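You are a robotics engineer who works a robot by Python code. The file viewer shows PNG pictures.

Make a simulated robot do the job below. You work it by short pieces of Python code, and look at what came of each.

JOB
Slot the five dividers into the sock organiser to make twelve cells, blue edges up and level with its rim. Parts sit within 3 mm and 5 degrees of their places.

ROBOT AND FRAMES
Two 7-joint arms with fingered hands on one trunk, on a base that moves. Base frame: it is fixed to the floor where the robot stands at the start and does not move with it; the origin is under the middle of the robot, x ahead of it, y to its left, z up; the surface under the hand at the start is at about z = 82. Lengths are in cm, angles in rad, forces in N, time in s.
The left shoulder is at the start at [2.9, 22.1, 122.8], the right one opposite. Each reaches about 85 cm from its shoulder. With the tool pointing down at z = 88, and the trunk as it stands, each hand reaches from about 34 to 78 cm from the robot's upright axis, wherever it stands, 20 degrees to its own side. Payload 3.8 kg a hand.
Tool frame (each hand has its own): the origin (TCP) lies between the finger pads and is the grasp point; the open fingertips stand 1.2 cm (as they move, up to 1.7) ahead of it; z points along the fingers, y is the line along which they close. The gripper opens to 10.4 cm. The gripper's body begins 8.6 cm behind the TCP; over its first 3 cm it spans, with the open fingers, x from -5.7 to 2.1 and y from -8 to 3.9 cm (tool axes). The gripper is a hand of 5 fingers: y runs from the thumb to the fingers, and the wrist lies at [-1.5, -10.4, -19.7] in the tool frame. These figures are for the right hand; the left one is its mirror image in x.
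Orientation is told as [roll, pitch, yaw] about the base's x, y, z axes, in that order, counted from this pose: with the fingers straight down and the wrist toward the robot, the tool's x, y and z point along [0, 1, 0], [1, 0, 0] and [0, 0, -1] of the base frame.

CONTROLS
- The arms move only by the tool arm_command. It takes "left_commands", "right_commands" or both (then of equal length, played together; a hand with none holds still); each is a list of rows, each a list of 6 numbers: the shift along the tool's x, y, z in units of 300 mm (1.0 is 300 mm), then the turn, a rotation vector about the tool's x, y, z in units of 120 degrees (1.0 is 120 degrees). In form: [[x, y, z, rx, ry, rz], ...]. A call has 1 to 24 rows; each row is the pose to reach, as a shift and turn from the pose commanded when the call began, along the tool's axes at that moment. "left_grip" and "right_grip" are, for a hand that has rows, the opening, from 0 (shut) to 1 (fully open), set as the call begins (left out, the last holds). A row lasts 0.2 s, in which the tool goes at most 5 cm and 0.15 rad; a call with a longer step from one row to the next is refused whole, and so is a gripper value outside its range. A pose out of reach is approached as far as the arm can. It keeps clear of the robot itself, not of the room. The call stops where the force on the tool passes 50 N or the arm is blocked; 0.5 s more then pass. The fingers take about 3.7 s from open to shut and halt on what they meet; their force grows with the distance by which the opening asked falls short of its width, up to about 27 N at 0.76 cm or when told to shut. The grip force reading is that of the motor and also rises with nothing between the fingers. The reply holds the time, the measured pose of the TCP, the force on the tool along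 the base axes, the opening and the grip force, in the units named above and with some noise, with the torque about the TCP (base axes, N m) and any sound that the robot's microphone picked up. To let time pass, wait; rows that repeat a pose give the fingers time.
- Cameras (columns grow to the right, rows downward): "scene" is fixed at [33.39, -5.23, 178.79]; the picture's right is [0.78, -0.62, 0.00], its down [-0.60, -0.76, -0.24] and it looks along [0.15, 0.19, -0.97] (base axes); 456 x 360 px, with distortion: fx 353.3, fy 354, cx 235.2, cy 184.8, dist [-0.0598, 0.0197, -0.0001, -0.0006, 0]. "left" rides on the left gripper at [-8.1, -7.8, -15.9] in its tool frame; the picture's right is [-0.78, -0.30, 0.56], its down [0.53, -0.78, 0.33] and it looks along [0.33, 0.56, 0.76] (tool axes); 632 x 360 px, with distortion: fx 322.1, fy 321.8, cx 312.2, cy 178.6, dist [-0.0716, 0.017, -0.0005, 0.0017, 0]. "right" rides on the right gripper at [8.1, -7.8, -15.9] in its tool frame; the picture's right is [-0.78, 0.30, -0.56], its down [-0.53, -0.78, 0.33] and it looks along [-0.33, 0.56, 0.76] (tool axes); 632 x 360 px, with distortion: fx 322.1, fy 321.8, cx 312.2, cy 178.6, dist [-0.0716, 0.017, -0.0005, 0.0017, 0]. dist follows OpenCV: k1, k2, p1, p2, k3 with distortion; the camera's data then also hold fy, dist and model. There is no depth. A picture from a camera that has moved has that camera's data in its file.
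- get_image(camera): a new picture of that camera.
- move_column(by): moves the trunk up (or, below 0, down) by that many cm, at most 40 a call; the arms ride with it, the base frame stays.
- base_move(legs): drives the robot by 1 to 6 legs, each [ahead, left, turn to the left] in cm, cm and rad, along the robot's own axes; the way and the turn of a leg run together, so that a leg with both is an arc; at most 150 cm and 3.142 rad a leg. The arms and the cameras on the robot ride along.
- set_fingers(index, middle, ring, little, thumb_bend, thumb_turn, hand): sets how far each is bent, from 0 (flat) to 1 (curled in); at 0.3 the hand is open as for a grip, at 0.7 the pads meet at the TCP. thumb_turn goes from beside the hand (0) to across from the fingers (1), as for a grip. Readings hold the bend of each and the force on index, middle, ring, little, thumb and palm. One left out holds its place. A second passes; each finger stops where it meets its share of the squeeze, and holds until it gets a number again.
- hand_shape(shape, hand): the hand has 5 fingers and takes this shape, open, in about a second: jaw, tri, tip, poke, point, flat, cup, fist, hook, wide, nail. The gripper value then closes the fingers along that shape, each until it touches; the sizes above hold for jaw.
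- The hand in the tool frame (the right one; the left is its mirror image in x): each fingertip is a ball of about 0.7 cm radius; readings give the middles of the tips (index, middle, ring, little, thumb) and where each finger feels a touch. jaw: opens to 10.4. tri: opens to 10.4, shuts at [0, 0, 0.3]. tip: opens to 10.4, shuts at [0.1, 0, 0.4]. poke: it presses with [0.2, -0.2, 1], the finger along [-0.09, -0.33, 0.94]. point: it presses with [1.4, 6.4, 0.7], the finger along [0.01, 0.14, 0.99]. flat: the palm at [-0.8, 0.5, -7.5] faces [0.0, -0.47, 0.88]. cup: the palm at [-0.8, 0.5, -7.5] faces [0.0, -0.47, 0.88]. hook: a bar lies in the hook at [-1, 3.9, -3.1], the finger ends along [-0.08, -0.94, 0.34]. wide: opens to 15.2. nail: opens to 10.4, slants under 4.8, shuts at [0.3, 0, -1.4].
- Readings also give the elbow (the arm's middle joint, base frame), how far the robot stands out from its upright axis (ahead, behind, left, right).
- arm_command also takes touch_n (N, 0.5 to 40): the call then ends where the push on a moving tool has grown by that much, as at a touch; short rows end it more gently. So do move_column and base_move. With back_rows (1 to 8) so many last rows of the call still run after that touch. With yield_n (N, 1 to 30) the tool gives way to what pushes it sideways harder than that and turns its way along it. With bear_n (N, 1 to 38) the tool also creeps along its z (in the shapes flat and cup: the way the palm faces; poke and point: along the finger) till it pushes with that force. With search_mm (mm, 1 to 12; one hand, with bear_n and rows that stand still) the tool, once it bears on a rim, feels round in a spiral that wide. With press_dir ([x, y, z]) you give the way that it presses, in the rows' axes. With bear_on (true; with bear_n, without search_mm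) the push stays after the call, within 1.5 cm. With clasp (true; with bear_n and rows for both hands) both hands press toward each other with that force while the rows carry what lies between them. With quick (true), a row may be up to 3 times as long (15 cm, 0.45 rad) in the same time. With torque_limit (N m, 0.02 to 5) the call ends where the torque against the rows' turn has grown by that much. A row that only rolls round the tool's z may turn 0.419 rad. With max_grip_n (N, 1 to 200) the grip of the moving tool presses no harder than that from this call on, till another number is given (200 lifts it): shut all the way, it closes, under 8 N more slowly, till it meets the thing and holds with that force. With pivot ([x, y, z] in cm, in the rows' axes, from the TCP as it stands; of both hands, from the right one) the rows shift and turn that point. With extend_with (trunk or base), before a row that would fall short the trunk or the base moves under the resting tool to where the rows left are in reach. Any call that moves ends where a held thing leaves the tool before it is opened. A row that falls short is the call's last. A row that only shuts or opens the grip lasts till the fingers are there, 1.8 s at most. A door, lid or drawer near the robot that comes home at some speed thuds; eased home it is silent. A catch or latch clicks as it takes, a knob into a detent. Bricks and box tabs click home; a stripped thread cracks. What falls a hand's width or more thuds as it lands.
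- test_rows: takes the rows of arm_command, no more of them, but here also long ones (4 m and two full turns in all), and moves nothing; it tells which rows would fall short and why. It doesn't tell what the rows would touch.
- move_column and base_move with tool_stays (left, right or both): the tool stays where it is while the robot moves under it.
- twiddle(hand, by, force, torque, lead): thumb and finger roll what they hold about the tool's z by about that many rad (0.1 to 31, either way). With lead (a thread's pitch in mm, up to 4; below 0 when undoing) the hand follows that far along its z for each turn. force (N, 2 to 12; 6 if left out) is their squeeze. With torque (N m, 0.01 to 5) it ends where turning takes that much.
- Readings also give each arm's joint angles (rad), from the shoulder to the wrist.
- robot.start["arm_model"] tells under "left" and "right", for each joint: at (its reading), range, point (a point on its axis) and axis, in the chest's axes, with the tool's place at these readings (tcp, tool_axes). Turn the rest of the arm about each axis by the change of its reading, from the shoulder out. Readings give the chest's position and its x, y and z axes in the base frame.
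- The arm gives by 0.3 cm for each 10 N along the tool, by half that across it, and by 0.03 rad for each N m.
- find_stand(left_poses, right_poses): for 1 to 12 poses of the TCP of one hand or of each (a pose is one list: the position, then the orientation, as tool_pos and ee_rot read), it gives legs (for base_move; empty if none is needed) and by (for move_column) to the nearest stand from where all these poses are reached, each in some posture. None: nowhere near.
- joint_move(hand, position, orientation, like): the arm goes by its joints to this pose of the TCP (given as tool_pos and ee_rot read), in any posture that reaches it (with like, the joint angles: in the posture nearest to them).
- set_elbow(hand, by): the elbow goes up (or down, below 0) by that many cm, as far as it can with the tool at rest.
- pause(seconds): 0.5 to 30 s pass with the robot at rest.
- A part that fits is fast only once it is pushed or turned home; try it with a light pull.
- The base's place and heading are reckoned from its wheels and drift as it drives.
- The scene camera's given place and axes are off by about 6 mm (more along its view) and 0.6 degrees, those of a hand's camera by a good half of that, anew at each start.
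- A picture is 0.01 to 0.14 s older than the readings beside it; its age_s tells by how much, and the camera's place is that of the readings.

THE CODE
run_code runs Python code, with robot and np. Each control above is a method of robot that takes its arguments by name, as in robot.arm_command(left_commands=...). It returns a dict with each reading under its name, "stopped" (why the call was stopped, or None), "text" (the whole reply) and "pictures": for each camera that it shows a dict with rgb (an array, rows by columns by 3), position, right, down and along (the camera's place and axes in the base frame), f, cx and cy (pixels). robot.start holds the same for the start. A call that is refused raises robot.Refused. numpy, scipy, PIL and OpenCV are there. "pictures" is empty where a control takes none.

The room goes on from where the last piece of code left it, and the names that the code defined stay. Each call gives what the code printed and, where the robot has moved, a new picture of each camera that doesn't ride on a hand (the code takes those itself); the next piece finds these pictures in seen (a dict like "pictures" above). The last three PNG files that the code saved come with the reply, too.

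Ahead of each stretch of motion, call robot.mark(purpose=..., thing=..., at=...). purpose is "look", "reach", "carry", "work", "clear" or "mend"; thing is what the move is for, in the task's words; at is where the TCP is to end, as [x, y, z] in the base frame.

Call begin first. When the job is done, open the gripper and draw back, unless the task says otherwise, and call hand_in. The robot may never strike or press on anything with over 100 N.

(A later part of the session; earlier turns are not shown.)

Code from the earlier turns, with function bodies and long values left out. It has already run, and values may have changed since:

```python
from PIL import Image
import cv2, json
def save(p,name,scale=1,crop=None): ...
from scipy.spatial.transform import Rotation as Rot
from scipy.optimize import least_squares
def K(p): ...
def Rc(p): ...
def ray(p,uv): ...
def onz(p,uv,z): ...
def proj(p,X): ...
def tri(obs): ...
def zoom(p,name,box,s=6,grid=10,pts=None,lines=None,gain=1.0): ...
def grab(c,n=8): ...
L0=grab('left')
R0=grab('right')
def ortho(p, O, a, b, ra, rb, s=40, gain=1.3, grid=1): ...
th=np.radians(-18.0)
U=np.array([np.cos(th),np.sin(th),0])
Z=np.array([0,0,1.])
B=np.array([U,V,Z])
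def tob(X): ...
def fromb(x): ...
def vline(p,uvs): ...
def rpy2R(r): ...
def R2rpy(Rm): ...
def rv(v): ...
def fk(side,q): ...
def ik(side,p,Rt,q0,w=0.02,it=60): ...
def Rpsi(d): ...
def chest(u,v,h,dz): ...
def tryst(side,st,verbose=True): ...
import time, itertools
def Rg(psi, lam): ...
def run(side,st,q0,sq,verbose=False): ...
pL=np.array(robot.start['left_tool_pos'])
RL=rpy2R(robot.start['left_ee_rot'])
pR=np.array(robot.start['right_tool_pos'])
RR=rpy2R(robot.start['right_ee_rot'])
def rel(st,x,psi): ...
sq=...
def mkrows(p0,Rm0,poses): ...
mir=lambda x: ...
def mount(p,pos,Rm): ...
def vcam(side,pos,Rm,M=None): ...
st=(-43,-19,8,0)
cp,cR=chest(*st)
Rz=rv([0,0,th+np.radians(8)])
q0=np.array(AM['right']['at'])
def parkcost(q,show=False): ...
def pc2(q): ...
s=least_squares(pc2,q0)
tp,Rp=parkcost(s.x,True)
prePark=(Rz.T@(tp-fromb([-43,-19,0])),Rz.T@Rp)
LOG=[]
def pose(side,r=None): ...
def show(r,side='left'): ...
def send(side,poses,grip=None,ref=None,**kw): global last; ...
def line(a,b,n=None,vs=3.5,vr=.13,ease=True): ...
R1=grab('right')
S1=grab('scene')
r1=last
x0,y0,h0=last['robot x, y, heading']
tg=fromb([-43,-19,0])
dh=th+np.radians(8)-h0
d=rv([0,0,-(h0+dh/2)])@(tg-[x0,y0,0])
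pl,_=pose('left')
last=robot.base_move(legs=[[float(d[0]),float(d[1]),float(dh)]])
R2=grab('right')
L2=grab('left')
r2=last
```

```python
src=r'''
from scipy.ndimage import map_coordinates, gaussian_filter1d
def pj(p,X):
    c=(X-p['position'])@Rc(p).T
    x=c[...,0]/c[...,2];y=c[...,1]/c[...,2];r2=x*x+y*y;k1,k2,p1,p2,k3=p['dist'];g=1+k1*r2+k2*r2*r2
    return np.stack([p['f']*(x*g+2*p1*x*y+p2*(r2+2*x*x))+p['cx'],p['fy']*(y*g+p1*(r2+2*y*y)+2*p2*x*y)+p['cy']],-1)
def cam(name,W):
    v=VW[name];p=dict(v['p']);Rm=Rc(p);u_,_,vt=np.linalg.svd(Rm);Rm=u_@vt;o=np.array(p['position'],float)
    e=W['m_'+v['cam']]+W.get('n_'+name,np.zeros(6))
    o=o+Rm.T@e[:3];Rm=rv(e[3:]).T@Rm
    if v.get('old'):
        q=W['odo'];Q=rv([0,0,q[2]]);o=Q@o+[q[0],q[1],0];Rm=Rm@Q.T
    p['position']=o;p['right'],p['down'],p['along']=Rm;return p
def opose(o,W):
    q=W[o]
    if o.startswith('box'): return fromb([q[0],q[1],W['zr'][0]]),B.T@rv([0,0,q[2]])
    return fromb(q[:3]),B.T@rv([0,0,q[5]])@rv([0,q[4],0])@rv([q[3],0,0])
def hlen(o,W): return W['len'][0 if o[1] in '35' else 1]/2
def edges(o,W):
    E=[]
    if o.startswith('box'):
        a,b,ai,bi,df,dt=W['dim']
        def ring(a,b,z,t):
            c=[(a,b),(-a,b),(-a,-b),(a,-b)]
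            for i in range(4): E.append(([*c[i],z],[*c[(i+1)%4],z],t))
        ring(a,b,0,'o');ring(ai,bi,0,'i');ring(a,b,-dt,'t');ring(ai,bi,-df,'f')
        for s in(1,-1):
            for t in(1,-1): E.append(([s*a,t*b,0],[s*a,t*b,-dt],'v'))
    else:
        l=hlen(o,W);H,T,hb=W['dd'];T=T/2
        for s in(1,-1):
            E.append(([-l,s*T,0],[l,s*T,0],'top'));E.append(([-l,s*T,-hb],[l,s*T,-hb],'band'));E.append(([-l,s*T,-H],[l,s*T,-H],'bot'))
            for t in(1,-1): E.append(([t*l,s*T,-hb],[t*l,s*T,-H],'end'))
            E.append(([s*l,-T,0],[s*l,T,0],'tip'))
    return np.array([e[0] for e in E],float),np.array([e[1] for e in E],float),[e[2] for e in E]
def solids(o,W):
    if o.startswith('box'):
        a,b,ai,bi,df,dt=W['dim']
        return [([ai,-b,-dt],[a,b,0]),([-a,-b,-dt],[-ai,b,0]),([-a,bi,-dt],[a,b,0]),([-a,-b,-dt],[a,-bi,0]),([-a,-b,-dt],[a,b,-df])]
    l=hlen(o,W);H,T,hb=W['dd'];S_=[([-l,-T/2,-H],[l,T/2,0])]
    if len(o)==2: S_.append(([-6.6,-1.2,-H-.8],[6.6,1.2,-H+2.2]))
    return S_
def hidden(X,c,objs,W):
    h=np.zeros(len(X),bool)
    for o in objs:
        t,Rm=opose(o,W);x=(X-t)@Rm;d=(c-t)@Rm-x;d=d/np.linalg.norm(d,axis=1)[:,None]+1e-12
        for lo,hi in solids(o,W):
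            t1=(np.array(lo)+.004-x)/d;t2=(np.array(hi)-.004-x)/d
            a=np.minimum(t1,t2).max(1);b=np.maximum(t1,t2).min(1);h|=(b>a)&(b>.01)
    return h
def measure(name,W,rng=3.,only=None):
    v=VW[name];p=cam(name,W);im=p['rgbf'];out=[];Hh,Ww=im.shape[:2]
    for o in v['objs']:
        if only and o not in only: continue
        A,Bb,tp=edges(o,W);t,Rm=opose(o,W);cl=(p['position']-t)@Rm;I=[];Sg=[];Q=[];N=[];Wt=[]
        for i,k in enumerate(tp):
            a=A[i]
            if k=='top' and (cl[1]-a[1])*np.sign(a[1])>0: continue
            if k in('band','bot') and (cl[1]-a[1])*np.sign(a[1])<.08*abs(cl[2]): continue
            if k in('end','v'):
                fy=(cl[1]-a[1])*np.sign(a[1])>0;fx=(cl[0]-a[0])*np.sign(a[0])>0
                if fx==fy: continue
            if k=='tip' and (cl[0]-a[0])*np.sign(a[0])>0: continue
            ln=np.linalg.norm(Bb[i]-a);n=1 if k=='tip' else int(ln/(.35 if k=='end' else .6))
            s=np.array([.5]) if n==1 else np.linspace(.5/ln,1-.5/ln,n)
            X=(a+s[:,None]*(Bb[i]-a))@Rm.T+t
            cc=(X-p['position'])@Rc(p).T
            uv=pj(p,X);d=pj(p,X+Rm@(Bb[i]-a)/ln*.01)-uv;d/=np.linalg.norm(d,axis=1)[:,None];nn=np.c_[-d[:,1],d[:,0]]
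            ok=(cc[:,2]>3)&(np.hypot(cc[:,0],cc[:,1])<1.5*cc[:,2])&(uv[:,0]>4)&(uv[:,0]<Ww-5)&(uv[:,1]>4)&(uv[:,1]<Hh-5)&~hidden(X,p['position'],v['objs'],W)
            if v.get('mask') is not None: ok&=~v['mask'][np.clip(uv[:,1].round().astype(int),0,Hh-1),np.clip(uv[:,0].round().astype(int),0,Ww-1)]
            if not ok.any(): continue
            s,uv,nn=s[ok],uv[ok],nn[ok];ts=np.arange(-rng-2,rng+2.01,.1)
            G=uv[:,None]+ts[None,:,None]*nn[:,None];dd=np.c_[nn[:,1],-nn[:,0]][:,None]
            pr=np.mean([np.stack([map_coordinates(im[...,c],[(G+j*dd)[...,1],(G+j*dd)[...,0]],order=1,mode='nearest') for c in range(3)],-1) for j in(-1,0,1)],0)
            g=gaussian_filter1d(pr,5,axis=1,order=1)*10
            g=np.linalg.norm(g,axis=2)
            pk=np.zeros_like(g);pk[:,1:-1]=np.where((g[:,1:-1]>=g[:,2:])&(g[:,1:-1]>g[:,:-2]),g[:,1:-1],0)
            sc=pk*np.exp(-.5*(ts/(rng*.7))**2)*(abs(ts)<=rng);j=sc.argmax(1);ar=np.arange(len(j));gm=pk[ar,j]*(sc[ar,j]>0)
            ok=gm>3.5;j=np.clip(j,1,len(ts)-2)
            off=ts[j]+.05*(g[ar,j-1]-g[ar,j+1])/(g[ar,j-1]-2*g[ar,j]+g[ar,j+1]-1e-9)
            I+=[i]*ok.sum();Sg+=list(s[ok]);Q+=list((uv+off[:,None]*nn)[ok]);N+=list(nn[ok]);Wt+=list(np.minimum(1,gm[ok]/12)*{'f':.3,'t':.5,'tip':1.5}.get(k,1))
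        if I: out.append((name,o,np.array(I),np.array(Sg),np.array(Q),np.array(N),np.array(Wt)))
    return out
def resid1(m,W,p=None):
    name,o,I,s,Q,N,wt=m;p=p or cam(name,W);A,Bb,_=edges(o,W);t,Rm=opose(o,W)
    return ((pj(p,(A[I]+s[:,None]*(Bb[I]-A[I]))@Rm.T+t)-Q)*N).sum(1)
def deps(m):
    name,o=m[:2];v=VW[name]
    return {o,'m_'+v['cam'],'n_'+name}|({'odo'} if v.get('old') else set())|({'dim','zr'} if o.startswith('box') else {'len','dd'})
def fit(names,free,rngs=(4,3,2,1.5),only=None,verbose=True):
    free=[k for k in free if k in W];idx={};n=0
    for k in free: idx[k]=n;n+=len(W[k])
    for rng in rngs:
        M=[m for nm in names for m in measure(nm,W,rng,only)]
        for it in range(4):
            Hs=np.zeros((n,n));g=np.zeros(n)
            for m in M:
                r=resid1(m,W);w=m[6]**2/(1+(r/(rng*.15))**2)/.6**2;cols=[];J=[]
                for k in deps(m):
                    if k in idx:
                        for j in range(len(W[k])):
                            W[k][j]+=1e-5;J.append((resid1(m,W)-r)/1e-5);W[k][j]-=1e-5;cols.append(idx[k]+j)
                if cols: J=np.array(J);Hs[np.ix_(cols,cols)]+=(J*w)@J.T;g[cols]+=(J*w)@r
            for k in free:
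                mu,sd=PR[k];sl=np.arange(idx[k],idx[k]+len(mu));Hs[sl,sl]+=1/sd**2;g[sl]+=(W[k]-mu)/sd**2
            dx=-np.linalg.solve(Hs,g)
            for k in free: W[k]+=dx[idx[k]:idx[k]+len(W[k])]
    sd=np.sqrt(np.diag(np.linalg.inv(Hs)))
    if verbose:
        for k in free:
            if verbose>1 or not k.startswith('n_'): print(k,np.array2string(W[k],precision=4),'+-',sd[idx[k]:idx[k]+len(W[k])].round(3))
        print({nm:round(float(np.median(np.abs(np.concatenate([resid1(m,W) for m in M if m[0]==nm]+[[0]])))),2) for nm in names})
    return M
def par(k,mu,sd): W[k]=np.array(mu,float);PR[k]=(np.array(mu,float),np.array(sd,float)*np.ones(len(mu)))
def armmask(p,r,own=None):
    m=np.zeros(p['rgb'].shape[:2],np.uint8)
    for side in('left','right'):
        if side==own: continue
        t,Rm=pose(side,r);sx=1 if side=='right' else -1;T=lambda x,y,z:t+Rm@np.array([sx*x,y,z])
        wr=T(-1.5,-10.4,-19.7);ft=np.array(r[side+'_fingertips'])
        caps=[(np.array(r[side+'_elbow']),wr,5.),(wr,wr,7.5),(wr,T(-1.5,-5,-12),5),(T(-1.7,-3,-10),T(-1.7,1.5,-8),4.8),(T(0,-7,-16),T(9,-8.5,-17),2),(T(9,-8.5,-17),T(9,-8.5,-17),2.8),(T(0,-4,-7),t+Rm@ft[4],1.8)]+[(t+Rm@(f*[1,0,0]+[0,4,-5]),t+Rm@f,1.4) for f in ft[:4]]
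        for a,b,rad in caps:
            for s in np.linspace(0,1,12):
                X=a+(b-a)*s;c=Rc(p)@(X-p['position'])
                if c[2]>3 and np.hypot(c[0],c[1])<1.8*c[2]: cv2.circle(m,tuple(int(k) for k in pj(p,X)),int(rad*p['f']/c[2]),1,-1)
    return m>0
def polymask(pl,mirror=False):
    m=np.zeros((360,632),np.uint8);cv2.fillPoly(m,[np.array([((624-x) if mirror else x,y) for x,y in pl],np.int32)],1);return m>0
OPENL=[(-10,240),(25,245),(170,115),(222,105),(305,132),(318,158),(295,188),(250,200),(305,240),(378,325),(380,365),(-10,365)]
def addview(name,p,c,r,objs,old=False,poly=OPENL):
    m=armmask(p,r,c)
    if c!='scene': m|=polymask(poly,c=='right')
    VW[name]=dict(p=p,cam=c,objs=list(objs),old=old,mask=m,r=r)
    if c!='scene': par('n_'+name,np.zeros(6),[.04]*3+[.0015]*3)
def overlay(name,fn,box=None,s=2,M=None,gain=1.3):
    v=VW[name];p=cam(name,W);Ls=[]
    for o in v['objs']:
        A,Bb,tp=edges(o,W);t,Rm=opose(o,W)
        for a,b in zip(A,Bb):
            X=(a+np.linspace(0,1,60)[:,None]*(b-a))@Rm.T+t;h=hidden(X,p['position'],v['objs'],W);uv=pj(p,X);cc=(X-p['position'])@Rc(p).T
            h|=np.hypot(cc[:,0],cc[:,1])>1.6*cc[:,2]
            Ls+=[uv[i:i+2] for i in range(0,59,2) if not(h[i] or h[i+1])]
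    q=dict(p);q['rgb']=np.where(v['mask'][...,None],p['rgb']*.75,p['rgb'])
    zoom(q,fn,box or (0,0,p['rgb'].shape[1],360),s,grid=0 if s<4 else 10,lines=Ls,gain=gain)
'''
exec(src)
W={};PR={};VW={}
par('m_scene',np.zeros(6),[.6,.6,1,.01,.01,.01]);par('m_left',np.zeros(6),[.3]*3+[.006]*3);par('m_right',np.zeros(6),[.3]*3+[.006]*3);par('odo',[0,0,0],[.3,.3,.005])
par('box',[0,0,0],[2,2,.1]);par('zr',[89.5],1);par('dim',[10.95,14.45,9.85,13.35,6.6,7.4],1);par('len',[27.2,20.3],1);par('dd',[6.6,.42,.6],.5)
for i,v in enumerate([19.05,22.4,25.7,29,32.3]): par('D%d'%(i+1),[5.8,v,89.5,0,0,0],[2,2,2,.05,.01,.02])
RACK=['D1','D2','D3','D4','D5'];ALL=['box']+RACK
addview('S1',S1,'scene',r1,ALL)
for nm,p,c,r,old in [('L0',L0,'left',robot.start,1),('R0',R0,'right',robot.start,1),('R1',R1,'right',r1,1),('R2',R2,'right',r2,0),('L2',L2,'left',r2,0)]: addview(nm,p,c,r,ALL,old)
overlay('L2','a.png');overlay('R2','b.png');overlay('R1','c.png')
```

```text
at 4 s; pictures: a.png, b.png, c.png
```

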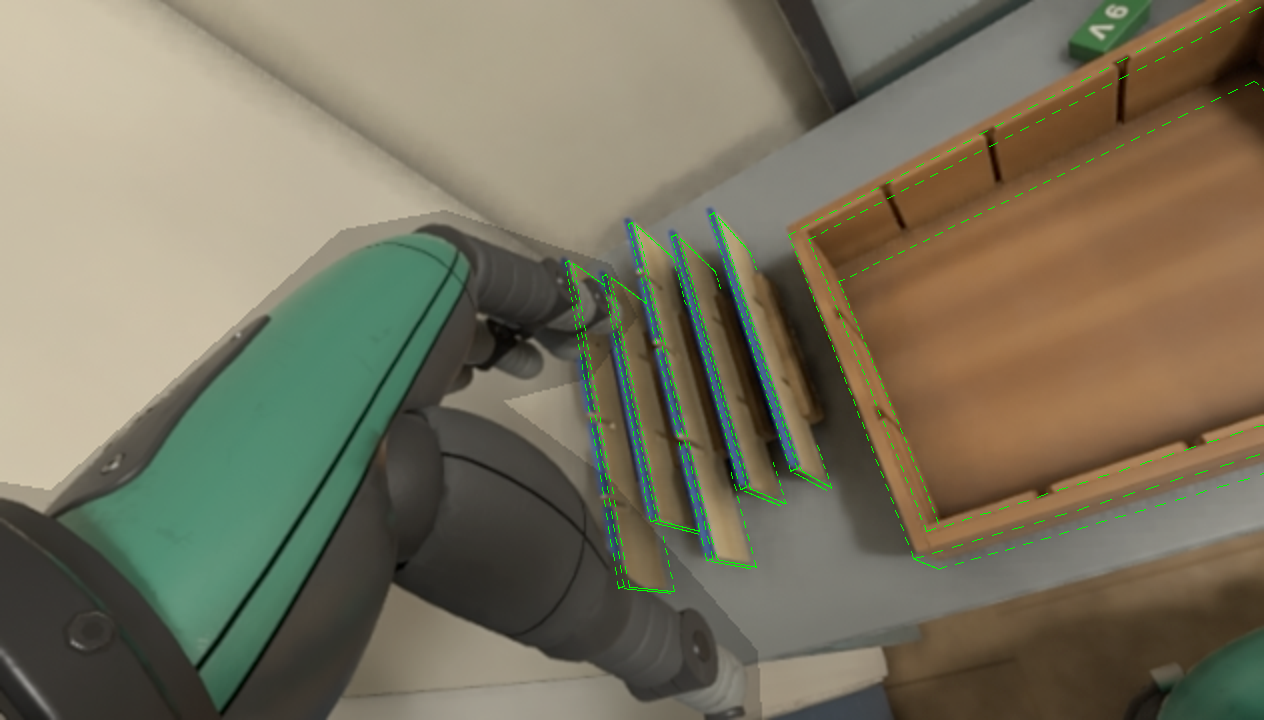

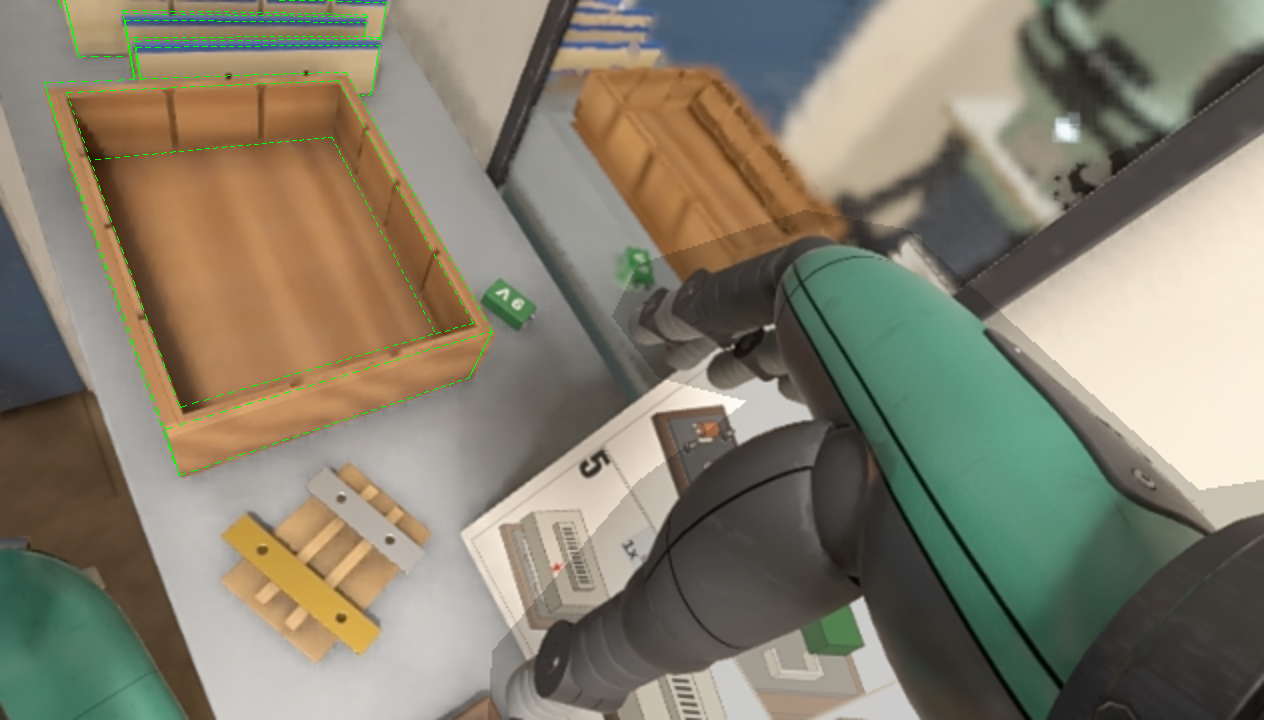

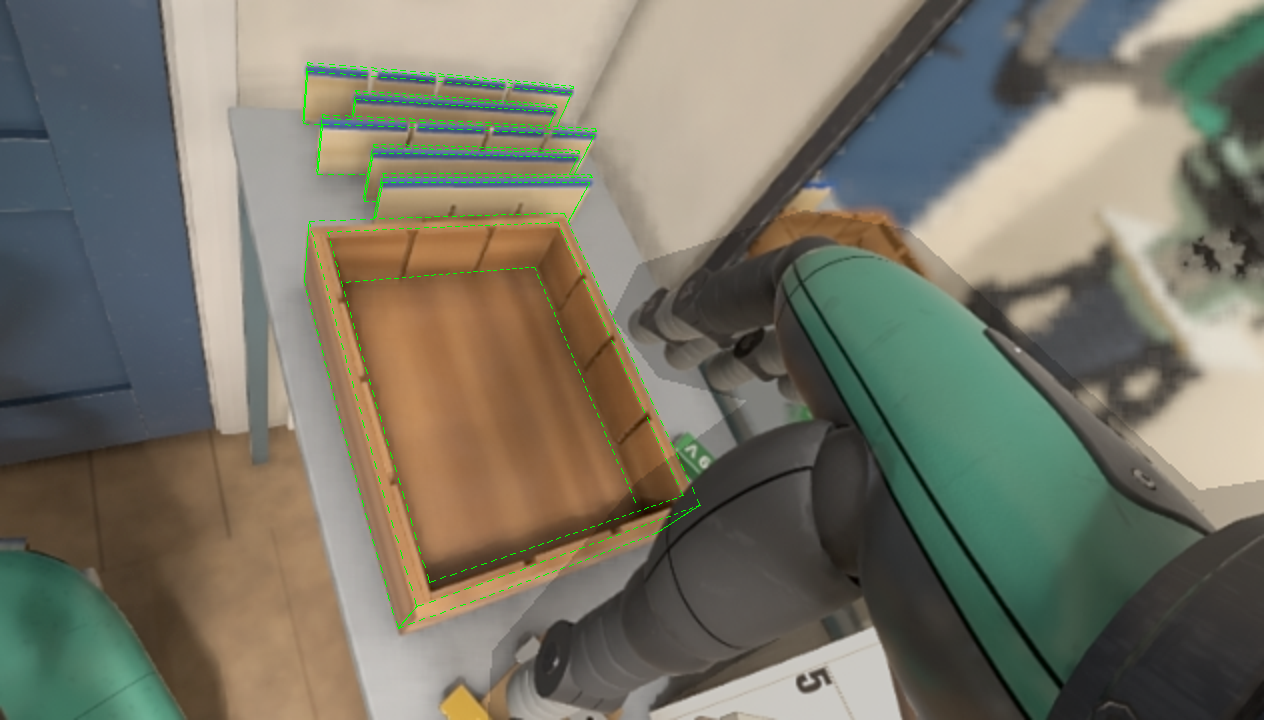

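```python
h=lambda x,y:(x/2-.25,y/2-.25)
PT=[('S1','box',(1,1),(316,162.3)),('S1','box',(1,-1),(360.5,265.5)),('S1','box',(-1,1),(239.8,190.3)),
('R0','box',(1,1),(180,63)),('R0','box',(1,-1),(333.5,237.5)),('L0','box',(-1,1),(560,105)),
('R1','box',(-1,1),h(309,228)),('R1','box',(1,1),h(568,219)),('R1','box',(-1,-1),h(413,621)),
('R2','box',(-1,1),h(46,89)),('R2','box',(1,1),h(347,75)),('R2','box',(-1,-1),h(168,430)),('R2','box',(1,-1),h(494,333)),
('L2','box',(1,1),h(789,227)),('L2','box',(-1,1),h(917,550)),
('S1','D1',-1,(256.3,165)),('L0','D1',-1,(492.5,76)),('R0','D1',-1,(15,83.5)),('S1','D1',1,(326,141.2)),('R0','D1',1,(185.3,21.5)),
('S1','D2',1,(321,130.2)),('R0','D2',1,(167.7,1.5)),('S1','D2',-1,(252,153.8)),('L0','D2',-1,(463.5,87.5)),
('S1','D3',-1,(235.5,147.3)),('L0','D3',-1,(441.5,120.5)),('S1','D3',1,(328,116)),('S1','D4',-1,(243,132)),('L0','D4',-1,(410,107.5)),('S1','D4',1,(311.3,109)),('L0','D4',1,(387,4)),
('S1','D5',-1,(227,125.3)),('L0','D5',-1,(390,138)),('S1','D5',1,(318.3,95)),('L0','D5',1,(365.5,1)),
('L2','D1',1,h(710,209)),('L2','D1',-1,h(793,466)),('L2','D3',1,h(627,219)),('L2','D3',-1,h(707,556)),('L2','D5',1,h(564,259)),
('R1','D1',-1,h(381,181)),('R1','D1',1,h(592,181)),('R1','D5',-1,h(305,67)),('R1','D5',1,h(573,89)),('R2','D1',-1,h(133,44)),('R2','D1',1,h(381,41))]
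def ptfit(PT,free):
    def setx(x):
        n=0
        for k in free: W[k]=x[n:n+len(W[k])].copy();n+=len(W[k])
    def f(x):
        setx(x);r=[]
        for nm,o,s,uv in PT:
            t,Rm=opose(o,W);loc=[s[0]*W['dim'][0],s[1]*W['dim'][1],0] if o=='box' else [s*hlen(o,W),0,0]
            r+=list((pj(cam(nm,W),t+Rm@loc)-uv)/.5)
        return np.r_[r,np.concatenate([(W[k]-PR[k][0])/PR[k][1] for k in free])]
    s=least_squares(f,np.concatenate([W[k] for k in free]));setx(s.x);print('rms',np.std(s.fun[:2*len(PT)])*.5)
FREE=['m_scene','m_left','m_right','odo','box','zr','dim','len','dd']+RACK
ptfit(PT,FREE)
for k in FREE: print(k,W[k])
W['dim'][4:]=[6.3,6.9];W['dim'][2:4]=W['dim'][:2]-1.1;W['dd'][0]=6.4
t0=time.time();M=fit(list(VW),FREE+['n_'+n for n in VW],(2.5,2,1.5,1.2),verbose=2);print(time.time()-t0)
overlay('L2','a.png',(270,0,632,310),4);overlay('R0','b.png',(0,0,340,360),4);overlay('R1','c.png',(130,20,360,330),4)
```

```text
rms 0.422506501719605
m_scene [-0.044 -0.25  -2.083  0.001 -0.002 -0.011]
m_left [ 0.051  0.057  0.331 -0.005 -0.009  0.011]
m_right [ 0.729  0.245  0.454  0.007 -0.006  0.001]
odo [0.085 0.084 0.007]
box [0.737 0.18  0.006]
zr [88.796]
dim [11.162 14.686  9.85  13.35   6.6    7.4  ]
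len [27.765 20.756]
dd [6.6  0.42 0.6 ]
D1 [ 6.46  19.775 88.713  0.    -0.005  0.002]
D2 [ 6.432 23.23  88.742  0.     0.     0.005]
D3 [ 6.406 26.605 88.878 -0.    -0.004 -0.003]
D4 [ 6.263 30.018 89.095  0.    -0.003  0.   ]
D5 [ 6.309 33.426 88.967  0.    -0.004  0.001]
m_scene [ 0.2086 -0.24   -1.6463 -0.0015 -0.0041 -0.011 ] +- [0.307 0.292 0.295 0.003 0.003 0.003]
m_left [-0.0036  0.0562  0.4052 -0.0065  0.0007  0.0037] +- [0.207 0.211 0.174 0.002 0.002 0.003]
m_right [ 0.3035 -0.0948  0.2952  0.002  -0.0001  0.0001] +- [0.17  0.151 0.162 0.002 0.002 0.002]
odo [-0.0226 -0.089   0.0051] +- [0.075 0.099 0.001]
box [ 0.4631 -0.0472  0.0075] +- [0.164 0.175 0.003]
zr [89.2083] +- [0.216]
dim [11.0764 14.5999  9.9809 13.495   5.9465  6.726 ] +- [0.041 0.053 0.037 0.05  0.066 0.074]
len [27.569  20.5792] +- [0.11  0.082]
dd [5.9484 0.4621 0.6747] +- [0.045 0.011 0.019]
D1 [ 6.2344 19.3557 89.0609  0.0008  0.0011  0.0062] +- [0.194 0.235 0.219 0.004 0.003 0.003]
D2 [ 6.2139 22.7564 89.0619 -0.0037  0.0003  0.0064] +- [0.202 0.247 0.22  0.005 0.003 0.003]
D3 [ 6.2283 26.1564 89.0579 -0.0019  0.0006  0.0062] +- [0.21  0.26  0.222 0.004 0.003 0.003]
D4 [ 6.1793 29.5382 89.0742 -0.0019 -0.0006  0.0054] +- [0.217 0.272 0.224 0.005 0.004 0.003]
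D5 [ 6.1972 32.9422 89.0518 -0.      0.0012  0.0069] +- [0.226 0.285 0.227 0.005 0.003 0.003]
n_L0 [-0.0049  0.0193  0.0155 -0.0013 -0.0003  0.0006] +- [0.038 0.038 0.037 0.001 0.001 0.001]
n_R0 [ 0.0092  0.0237  0.0129 -0.0008  0.0004 -0.0001] +- [0.037 0.038 0.038 0.001 0.001 0.001]
n_R1 [ 0.0091 -0.0109  0.0042  0.0007  0.0006 -0.0007] +- [0.037 0.037 0.036 0.001 0.001 0.001]
n_R2 [-0.0129 -0.0145 -0.0119  0.0002 -0.001   0.0008] +- [0.038 0.037 0.036 0.001 0.001 0.001]
n_L2 [ 0.0048 -0.0183 -0.0083  0.0009  0.0004 -0.0004] +- [0.038 0.038 0.037 0.001 0.001 0.001]
{'S1': 0.11, 'L0': 0.09, 'R0': 0.1, 'R1': 0.11, 'R2': 0.12, 'L2': 0.1}
2.4013309478759766
at 4 s; pictures: a.png, b.png, c.png
```

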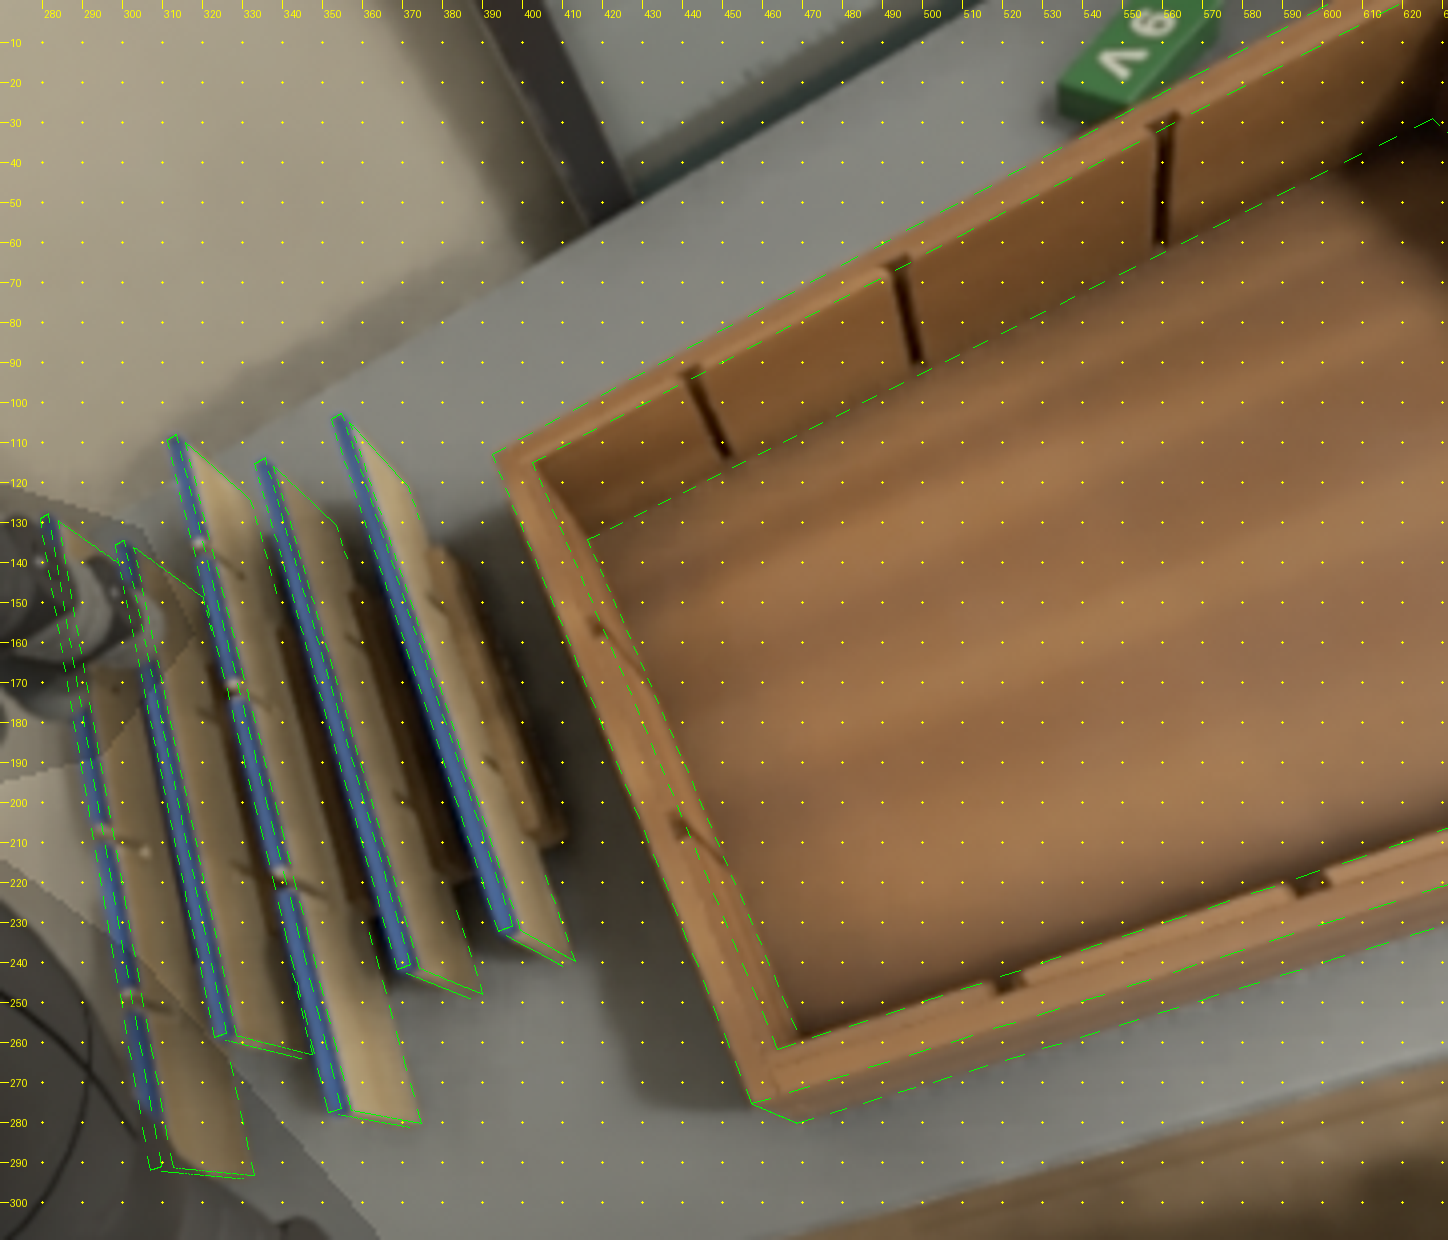

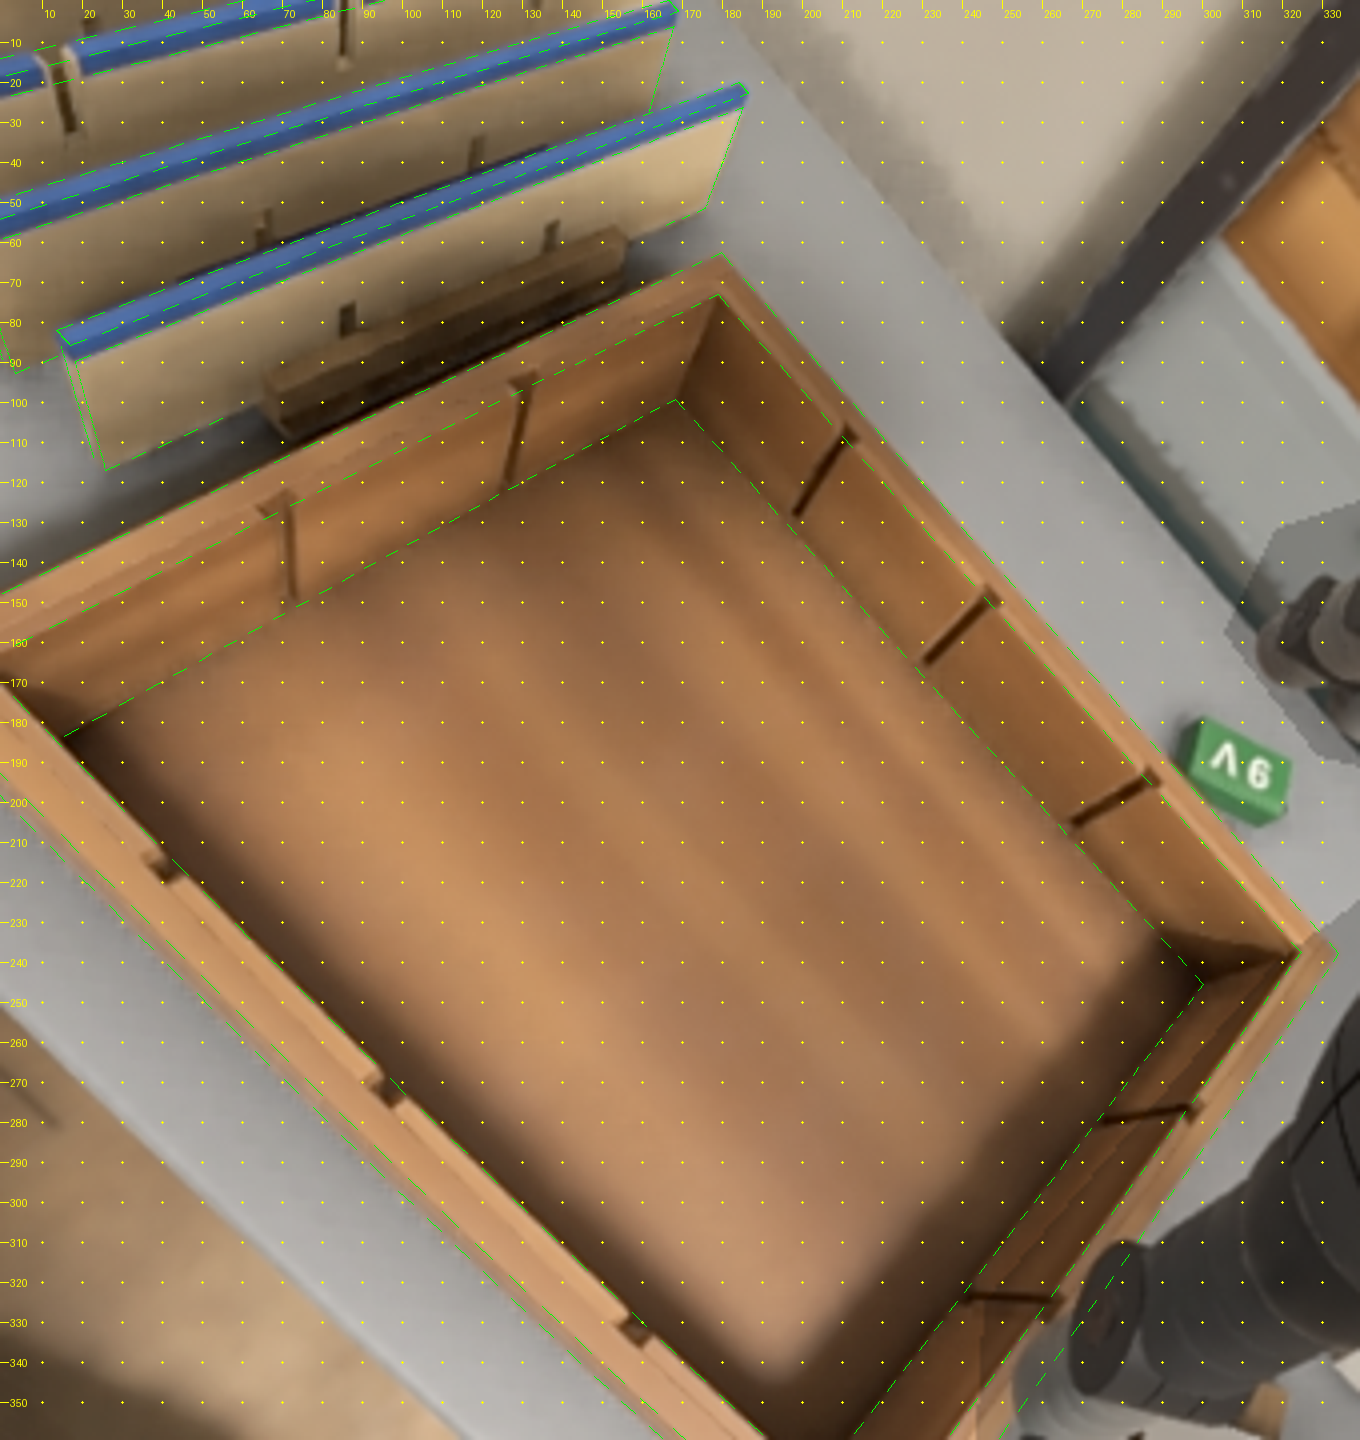

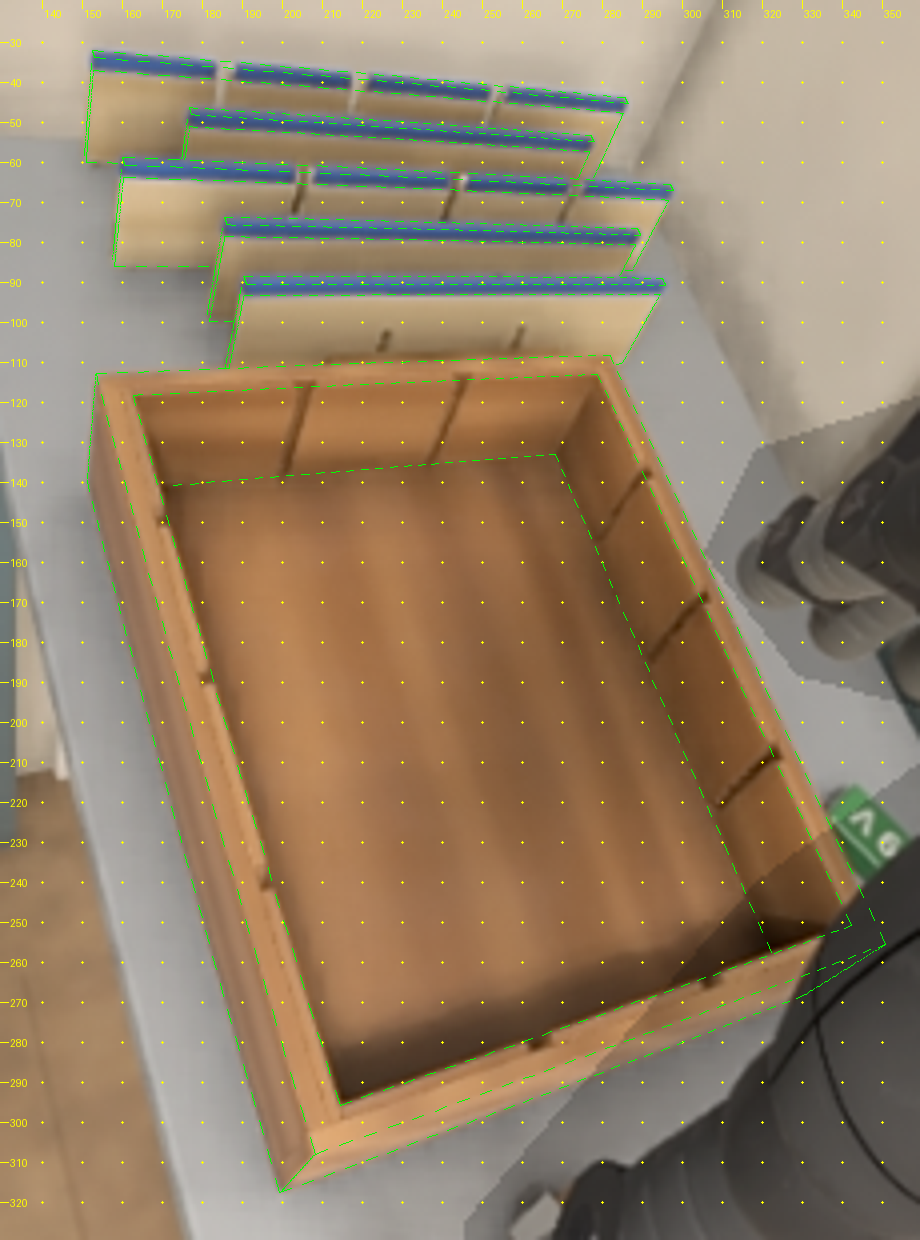

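```python
def strips(nm,o='box',s=60):
    p=cam(nm,W);t,Rm=opose(o,W);u,v,z=Rm.T
    ims=[ortho(p,t,v,-u,(-10,12),(-11.5,-9),s),ortho(p,t,v,-u,(-10,12),(9,11.5),s),ortho(p,t,u,v,(-11,11),(12.5,15),s),ortho(p,t,u,v,(-11,11),(-15,-12.5),s)]
    return ims
def stack(ims,fn):
    o=Image.new('RGB',(max(i.width for i in ims),sum(i.height+4 for i in ims)));y=0
    for i in ims: o.paste(i,(0,y));y+=i.height+4
    o.save(fn)
stack(strips('R0')+strips('L2')[:3],'a.png')
ims=[]
for nm,o in [('R1','D5'),('R1','D3'),('R0','D3'),('R0','D1'),('R0','D2')]:
    t,Rm=opose(o,W);ims.append(ortho(cam(nm,W),t-.22*Rm[:,1],Rm[:,0],Rm[:,2],(-14.5,14.5),(-4.5,.7),45))
stack(ims,'b.png')
def vtri(obs):
    A=np.zeros((2,2));b=np.zeros(2)
    for nm,uvs in obs:
        o,d,_=vline(cam(nm,W),uvs);Mm=np.eye(2)-np.outer(d,d);A+=Mm;b+=Mm@o
    return tob(np.r_[np.linalg.solve(A,b),0])
print('corner',vtri([('S1',[(1100/3,0),(975/3,260/3)]),('L2',[h(170,0),h(520,240)]),('R1',[h(638,0),h(585,110)]),('L0',[h(668,0),h(725,75)])]))
print('trim',vtri([('S1',[(552/3,0),(600/3,270/3)]),('L0',[h(160,0),h(750,400)]),('R1',[h(237,0),h(238,100)])]))
```

```text
corner [27.815 39.479  0.   ]
trim [-12.227  39.492   0.   ]
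at 4 s; pictures: a.png, b.png
```

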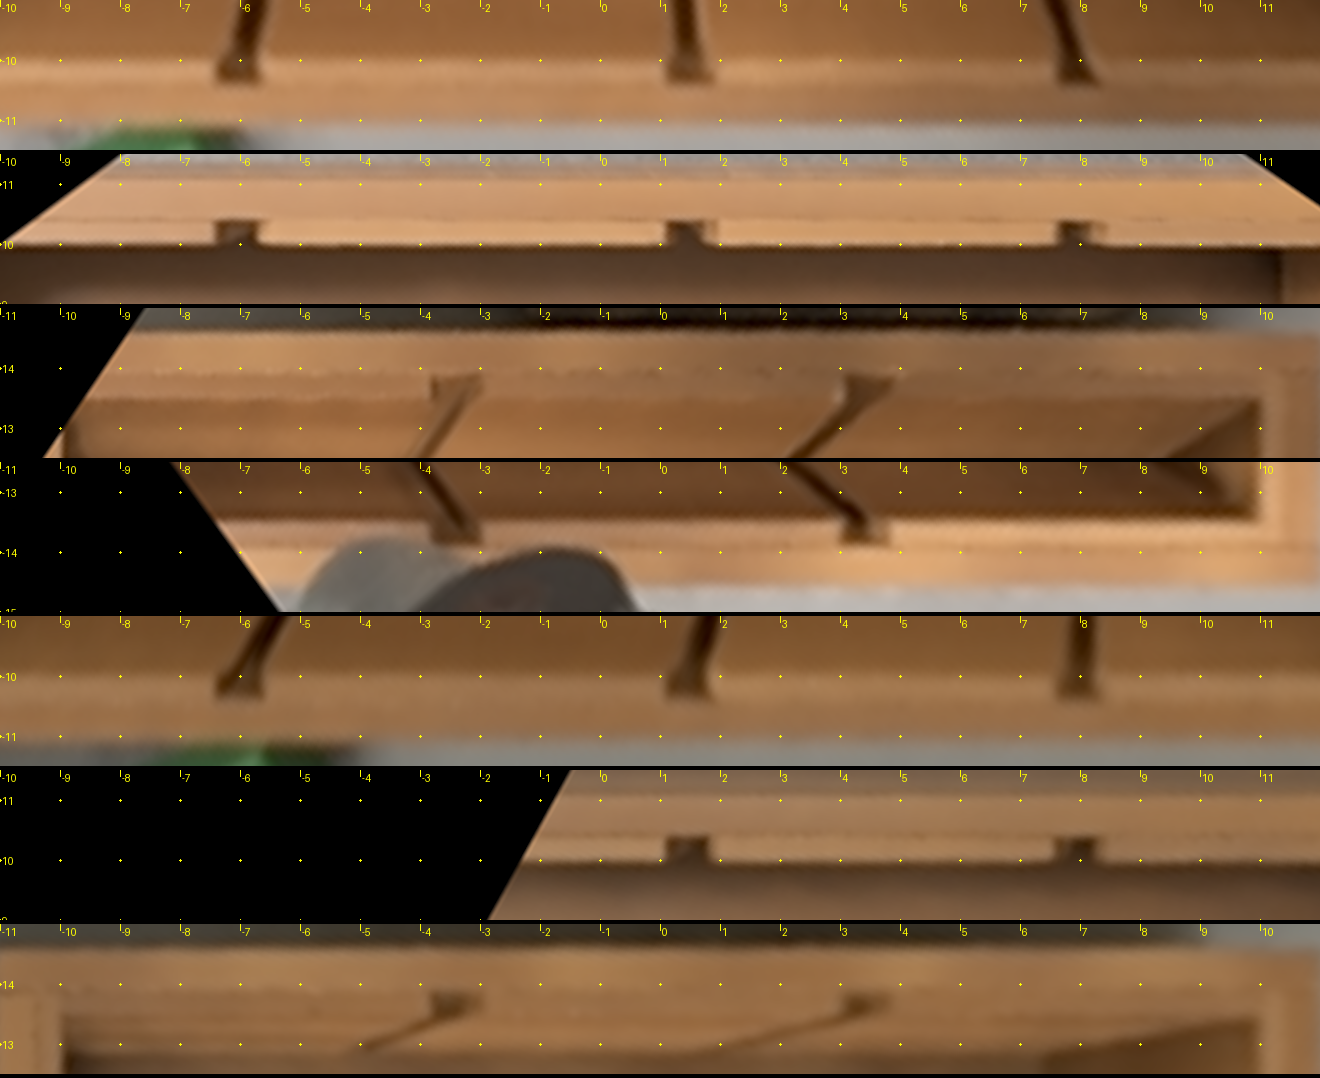

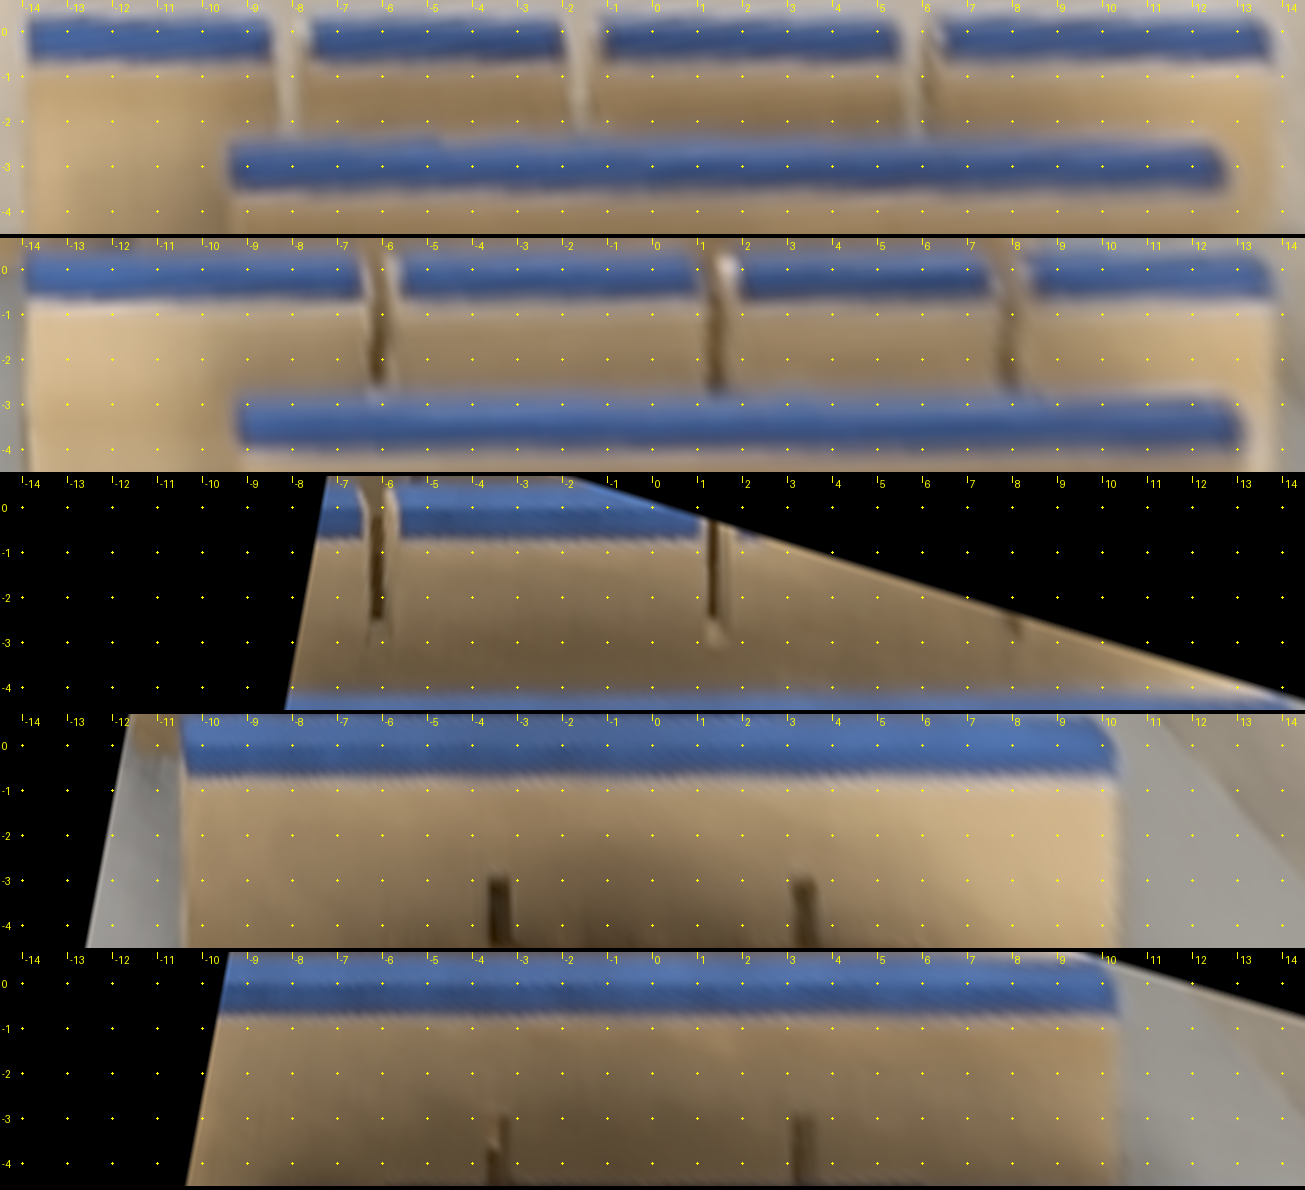

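```python
GV=[8.0,1.5,-6.03];GU=3.4
RT=np.array([[-1,0,0],[0,1,0],[0,0,-1.]])   # tool axes in the divider's frame
def grasp(o,du,dz,dv=0):
    t,Rm=opose(o,W);Rm=B.T@rv([0,0,W[o][5]]);return t+Rm@[du,dv,dz],Rm@RT
hov=grasp('D3',-.3,3.5)
def curve(a,b,c1,c2,n):
    w=Rot.from_matrix(a[1].T@b[1]).as_rotvec();s=np.arange(1,n+1)/n;s=3*s*s-2*s**3
    return [((1-k)**3*a[0]+3*k*(1-k)**2*(a[0]+c1)+3*k*k*(1-k)*(b[0]+c2)+k**3*b[0],a[1]@rv(w*k)) for k in s]
path=curve(pose('left'),hov,6*U-2*Z,5*Z,18)
print(robot.test_rows(left_commands=mkrows(*pose('left'),path))['text'])
robot.mark(purpose='reach',thing='long divider',at=[float(x) for x in grasp('D3',-.3,-.8)[0]])
send('left',path,grip=.16);print(last['left_fingertips'],last['chest position'],last['right_tool_pos'])
r3=last;L3=grab('left');S3=grab('scene');R3=grab('right')
addview('L3',L3,'left',last,ALL);overlay('L3','a.png');save(L3,'b.png',2)
```

```text
every row is in reach
left fingertips at the last pose, as now bent (base frame): [[68.7, 21.8, 92.1], [67.1, 22.4, 92.0], [65.6, 23.0, 92.4], [64.0, 23.2, 94.3], [64.6, 10.8, 92.2]]
t 7.4 stop None | box [ 5.85 26.2  92.32] rpy [-0.004, 0.006, 1.258] F [ 0.5  0.3 -0.8] T [0.   0.03 0.02] w 1.56 0.1 ff [0.0, 0.0, 0.0, 0.1, 0.1, 0.0] elbow [-28.  20. 105.] q [0.756, 0.553, -0.496, 1.452, 0.086, -1.923, 1.557]
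    {"left joints allow a turn about the tool's z of": [3.142, -0.175]}
[[-0.53, 1.49, 0.38], [1.09, 1.52, 0.36], [2.73, 1.61, -0.08], [4.33, 1.81, -1.2], [0.03, -1.6, 0.29]] [5.14, -11.14, 123.05] [41.57, -36.27, 113.39]
at 7 s; pictures: scene, a.png, b.png
```

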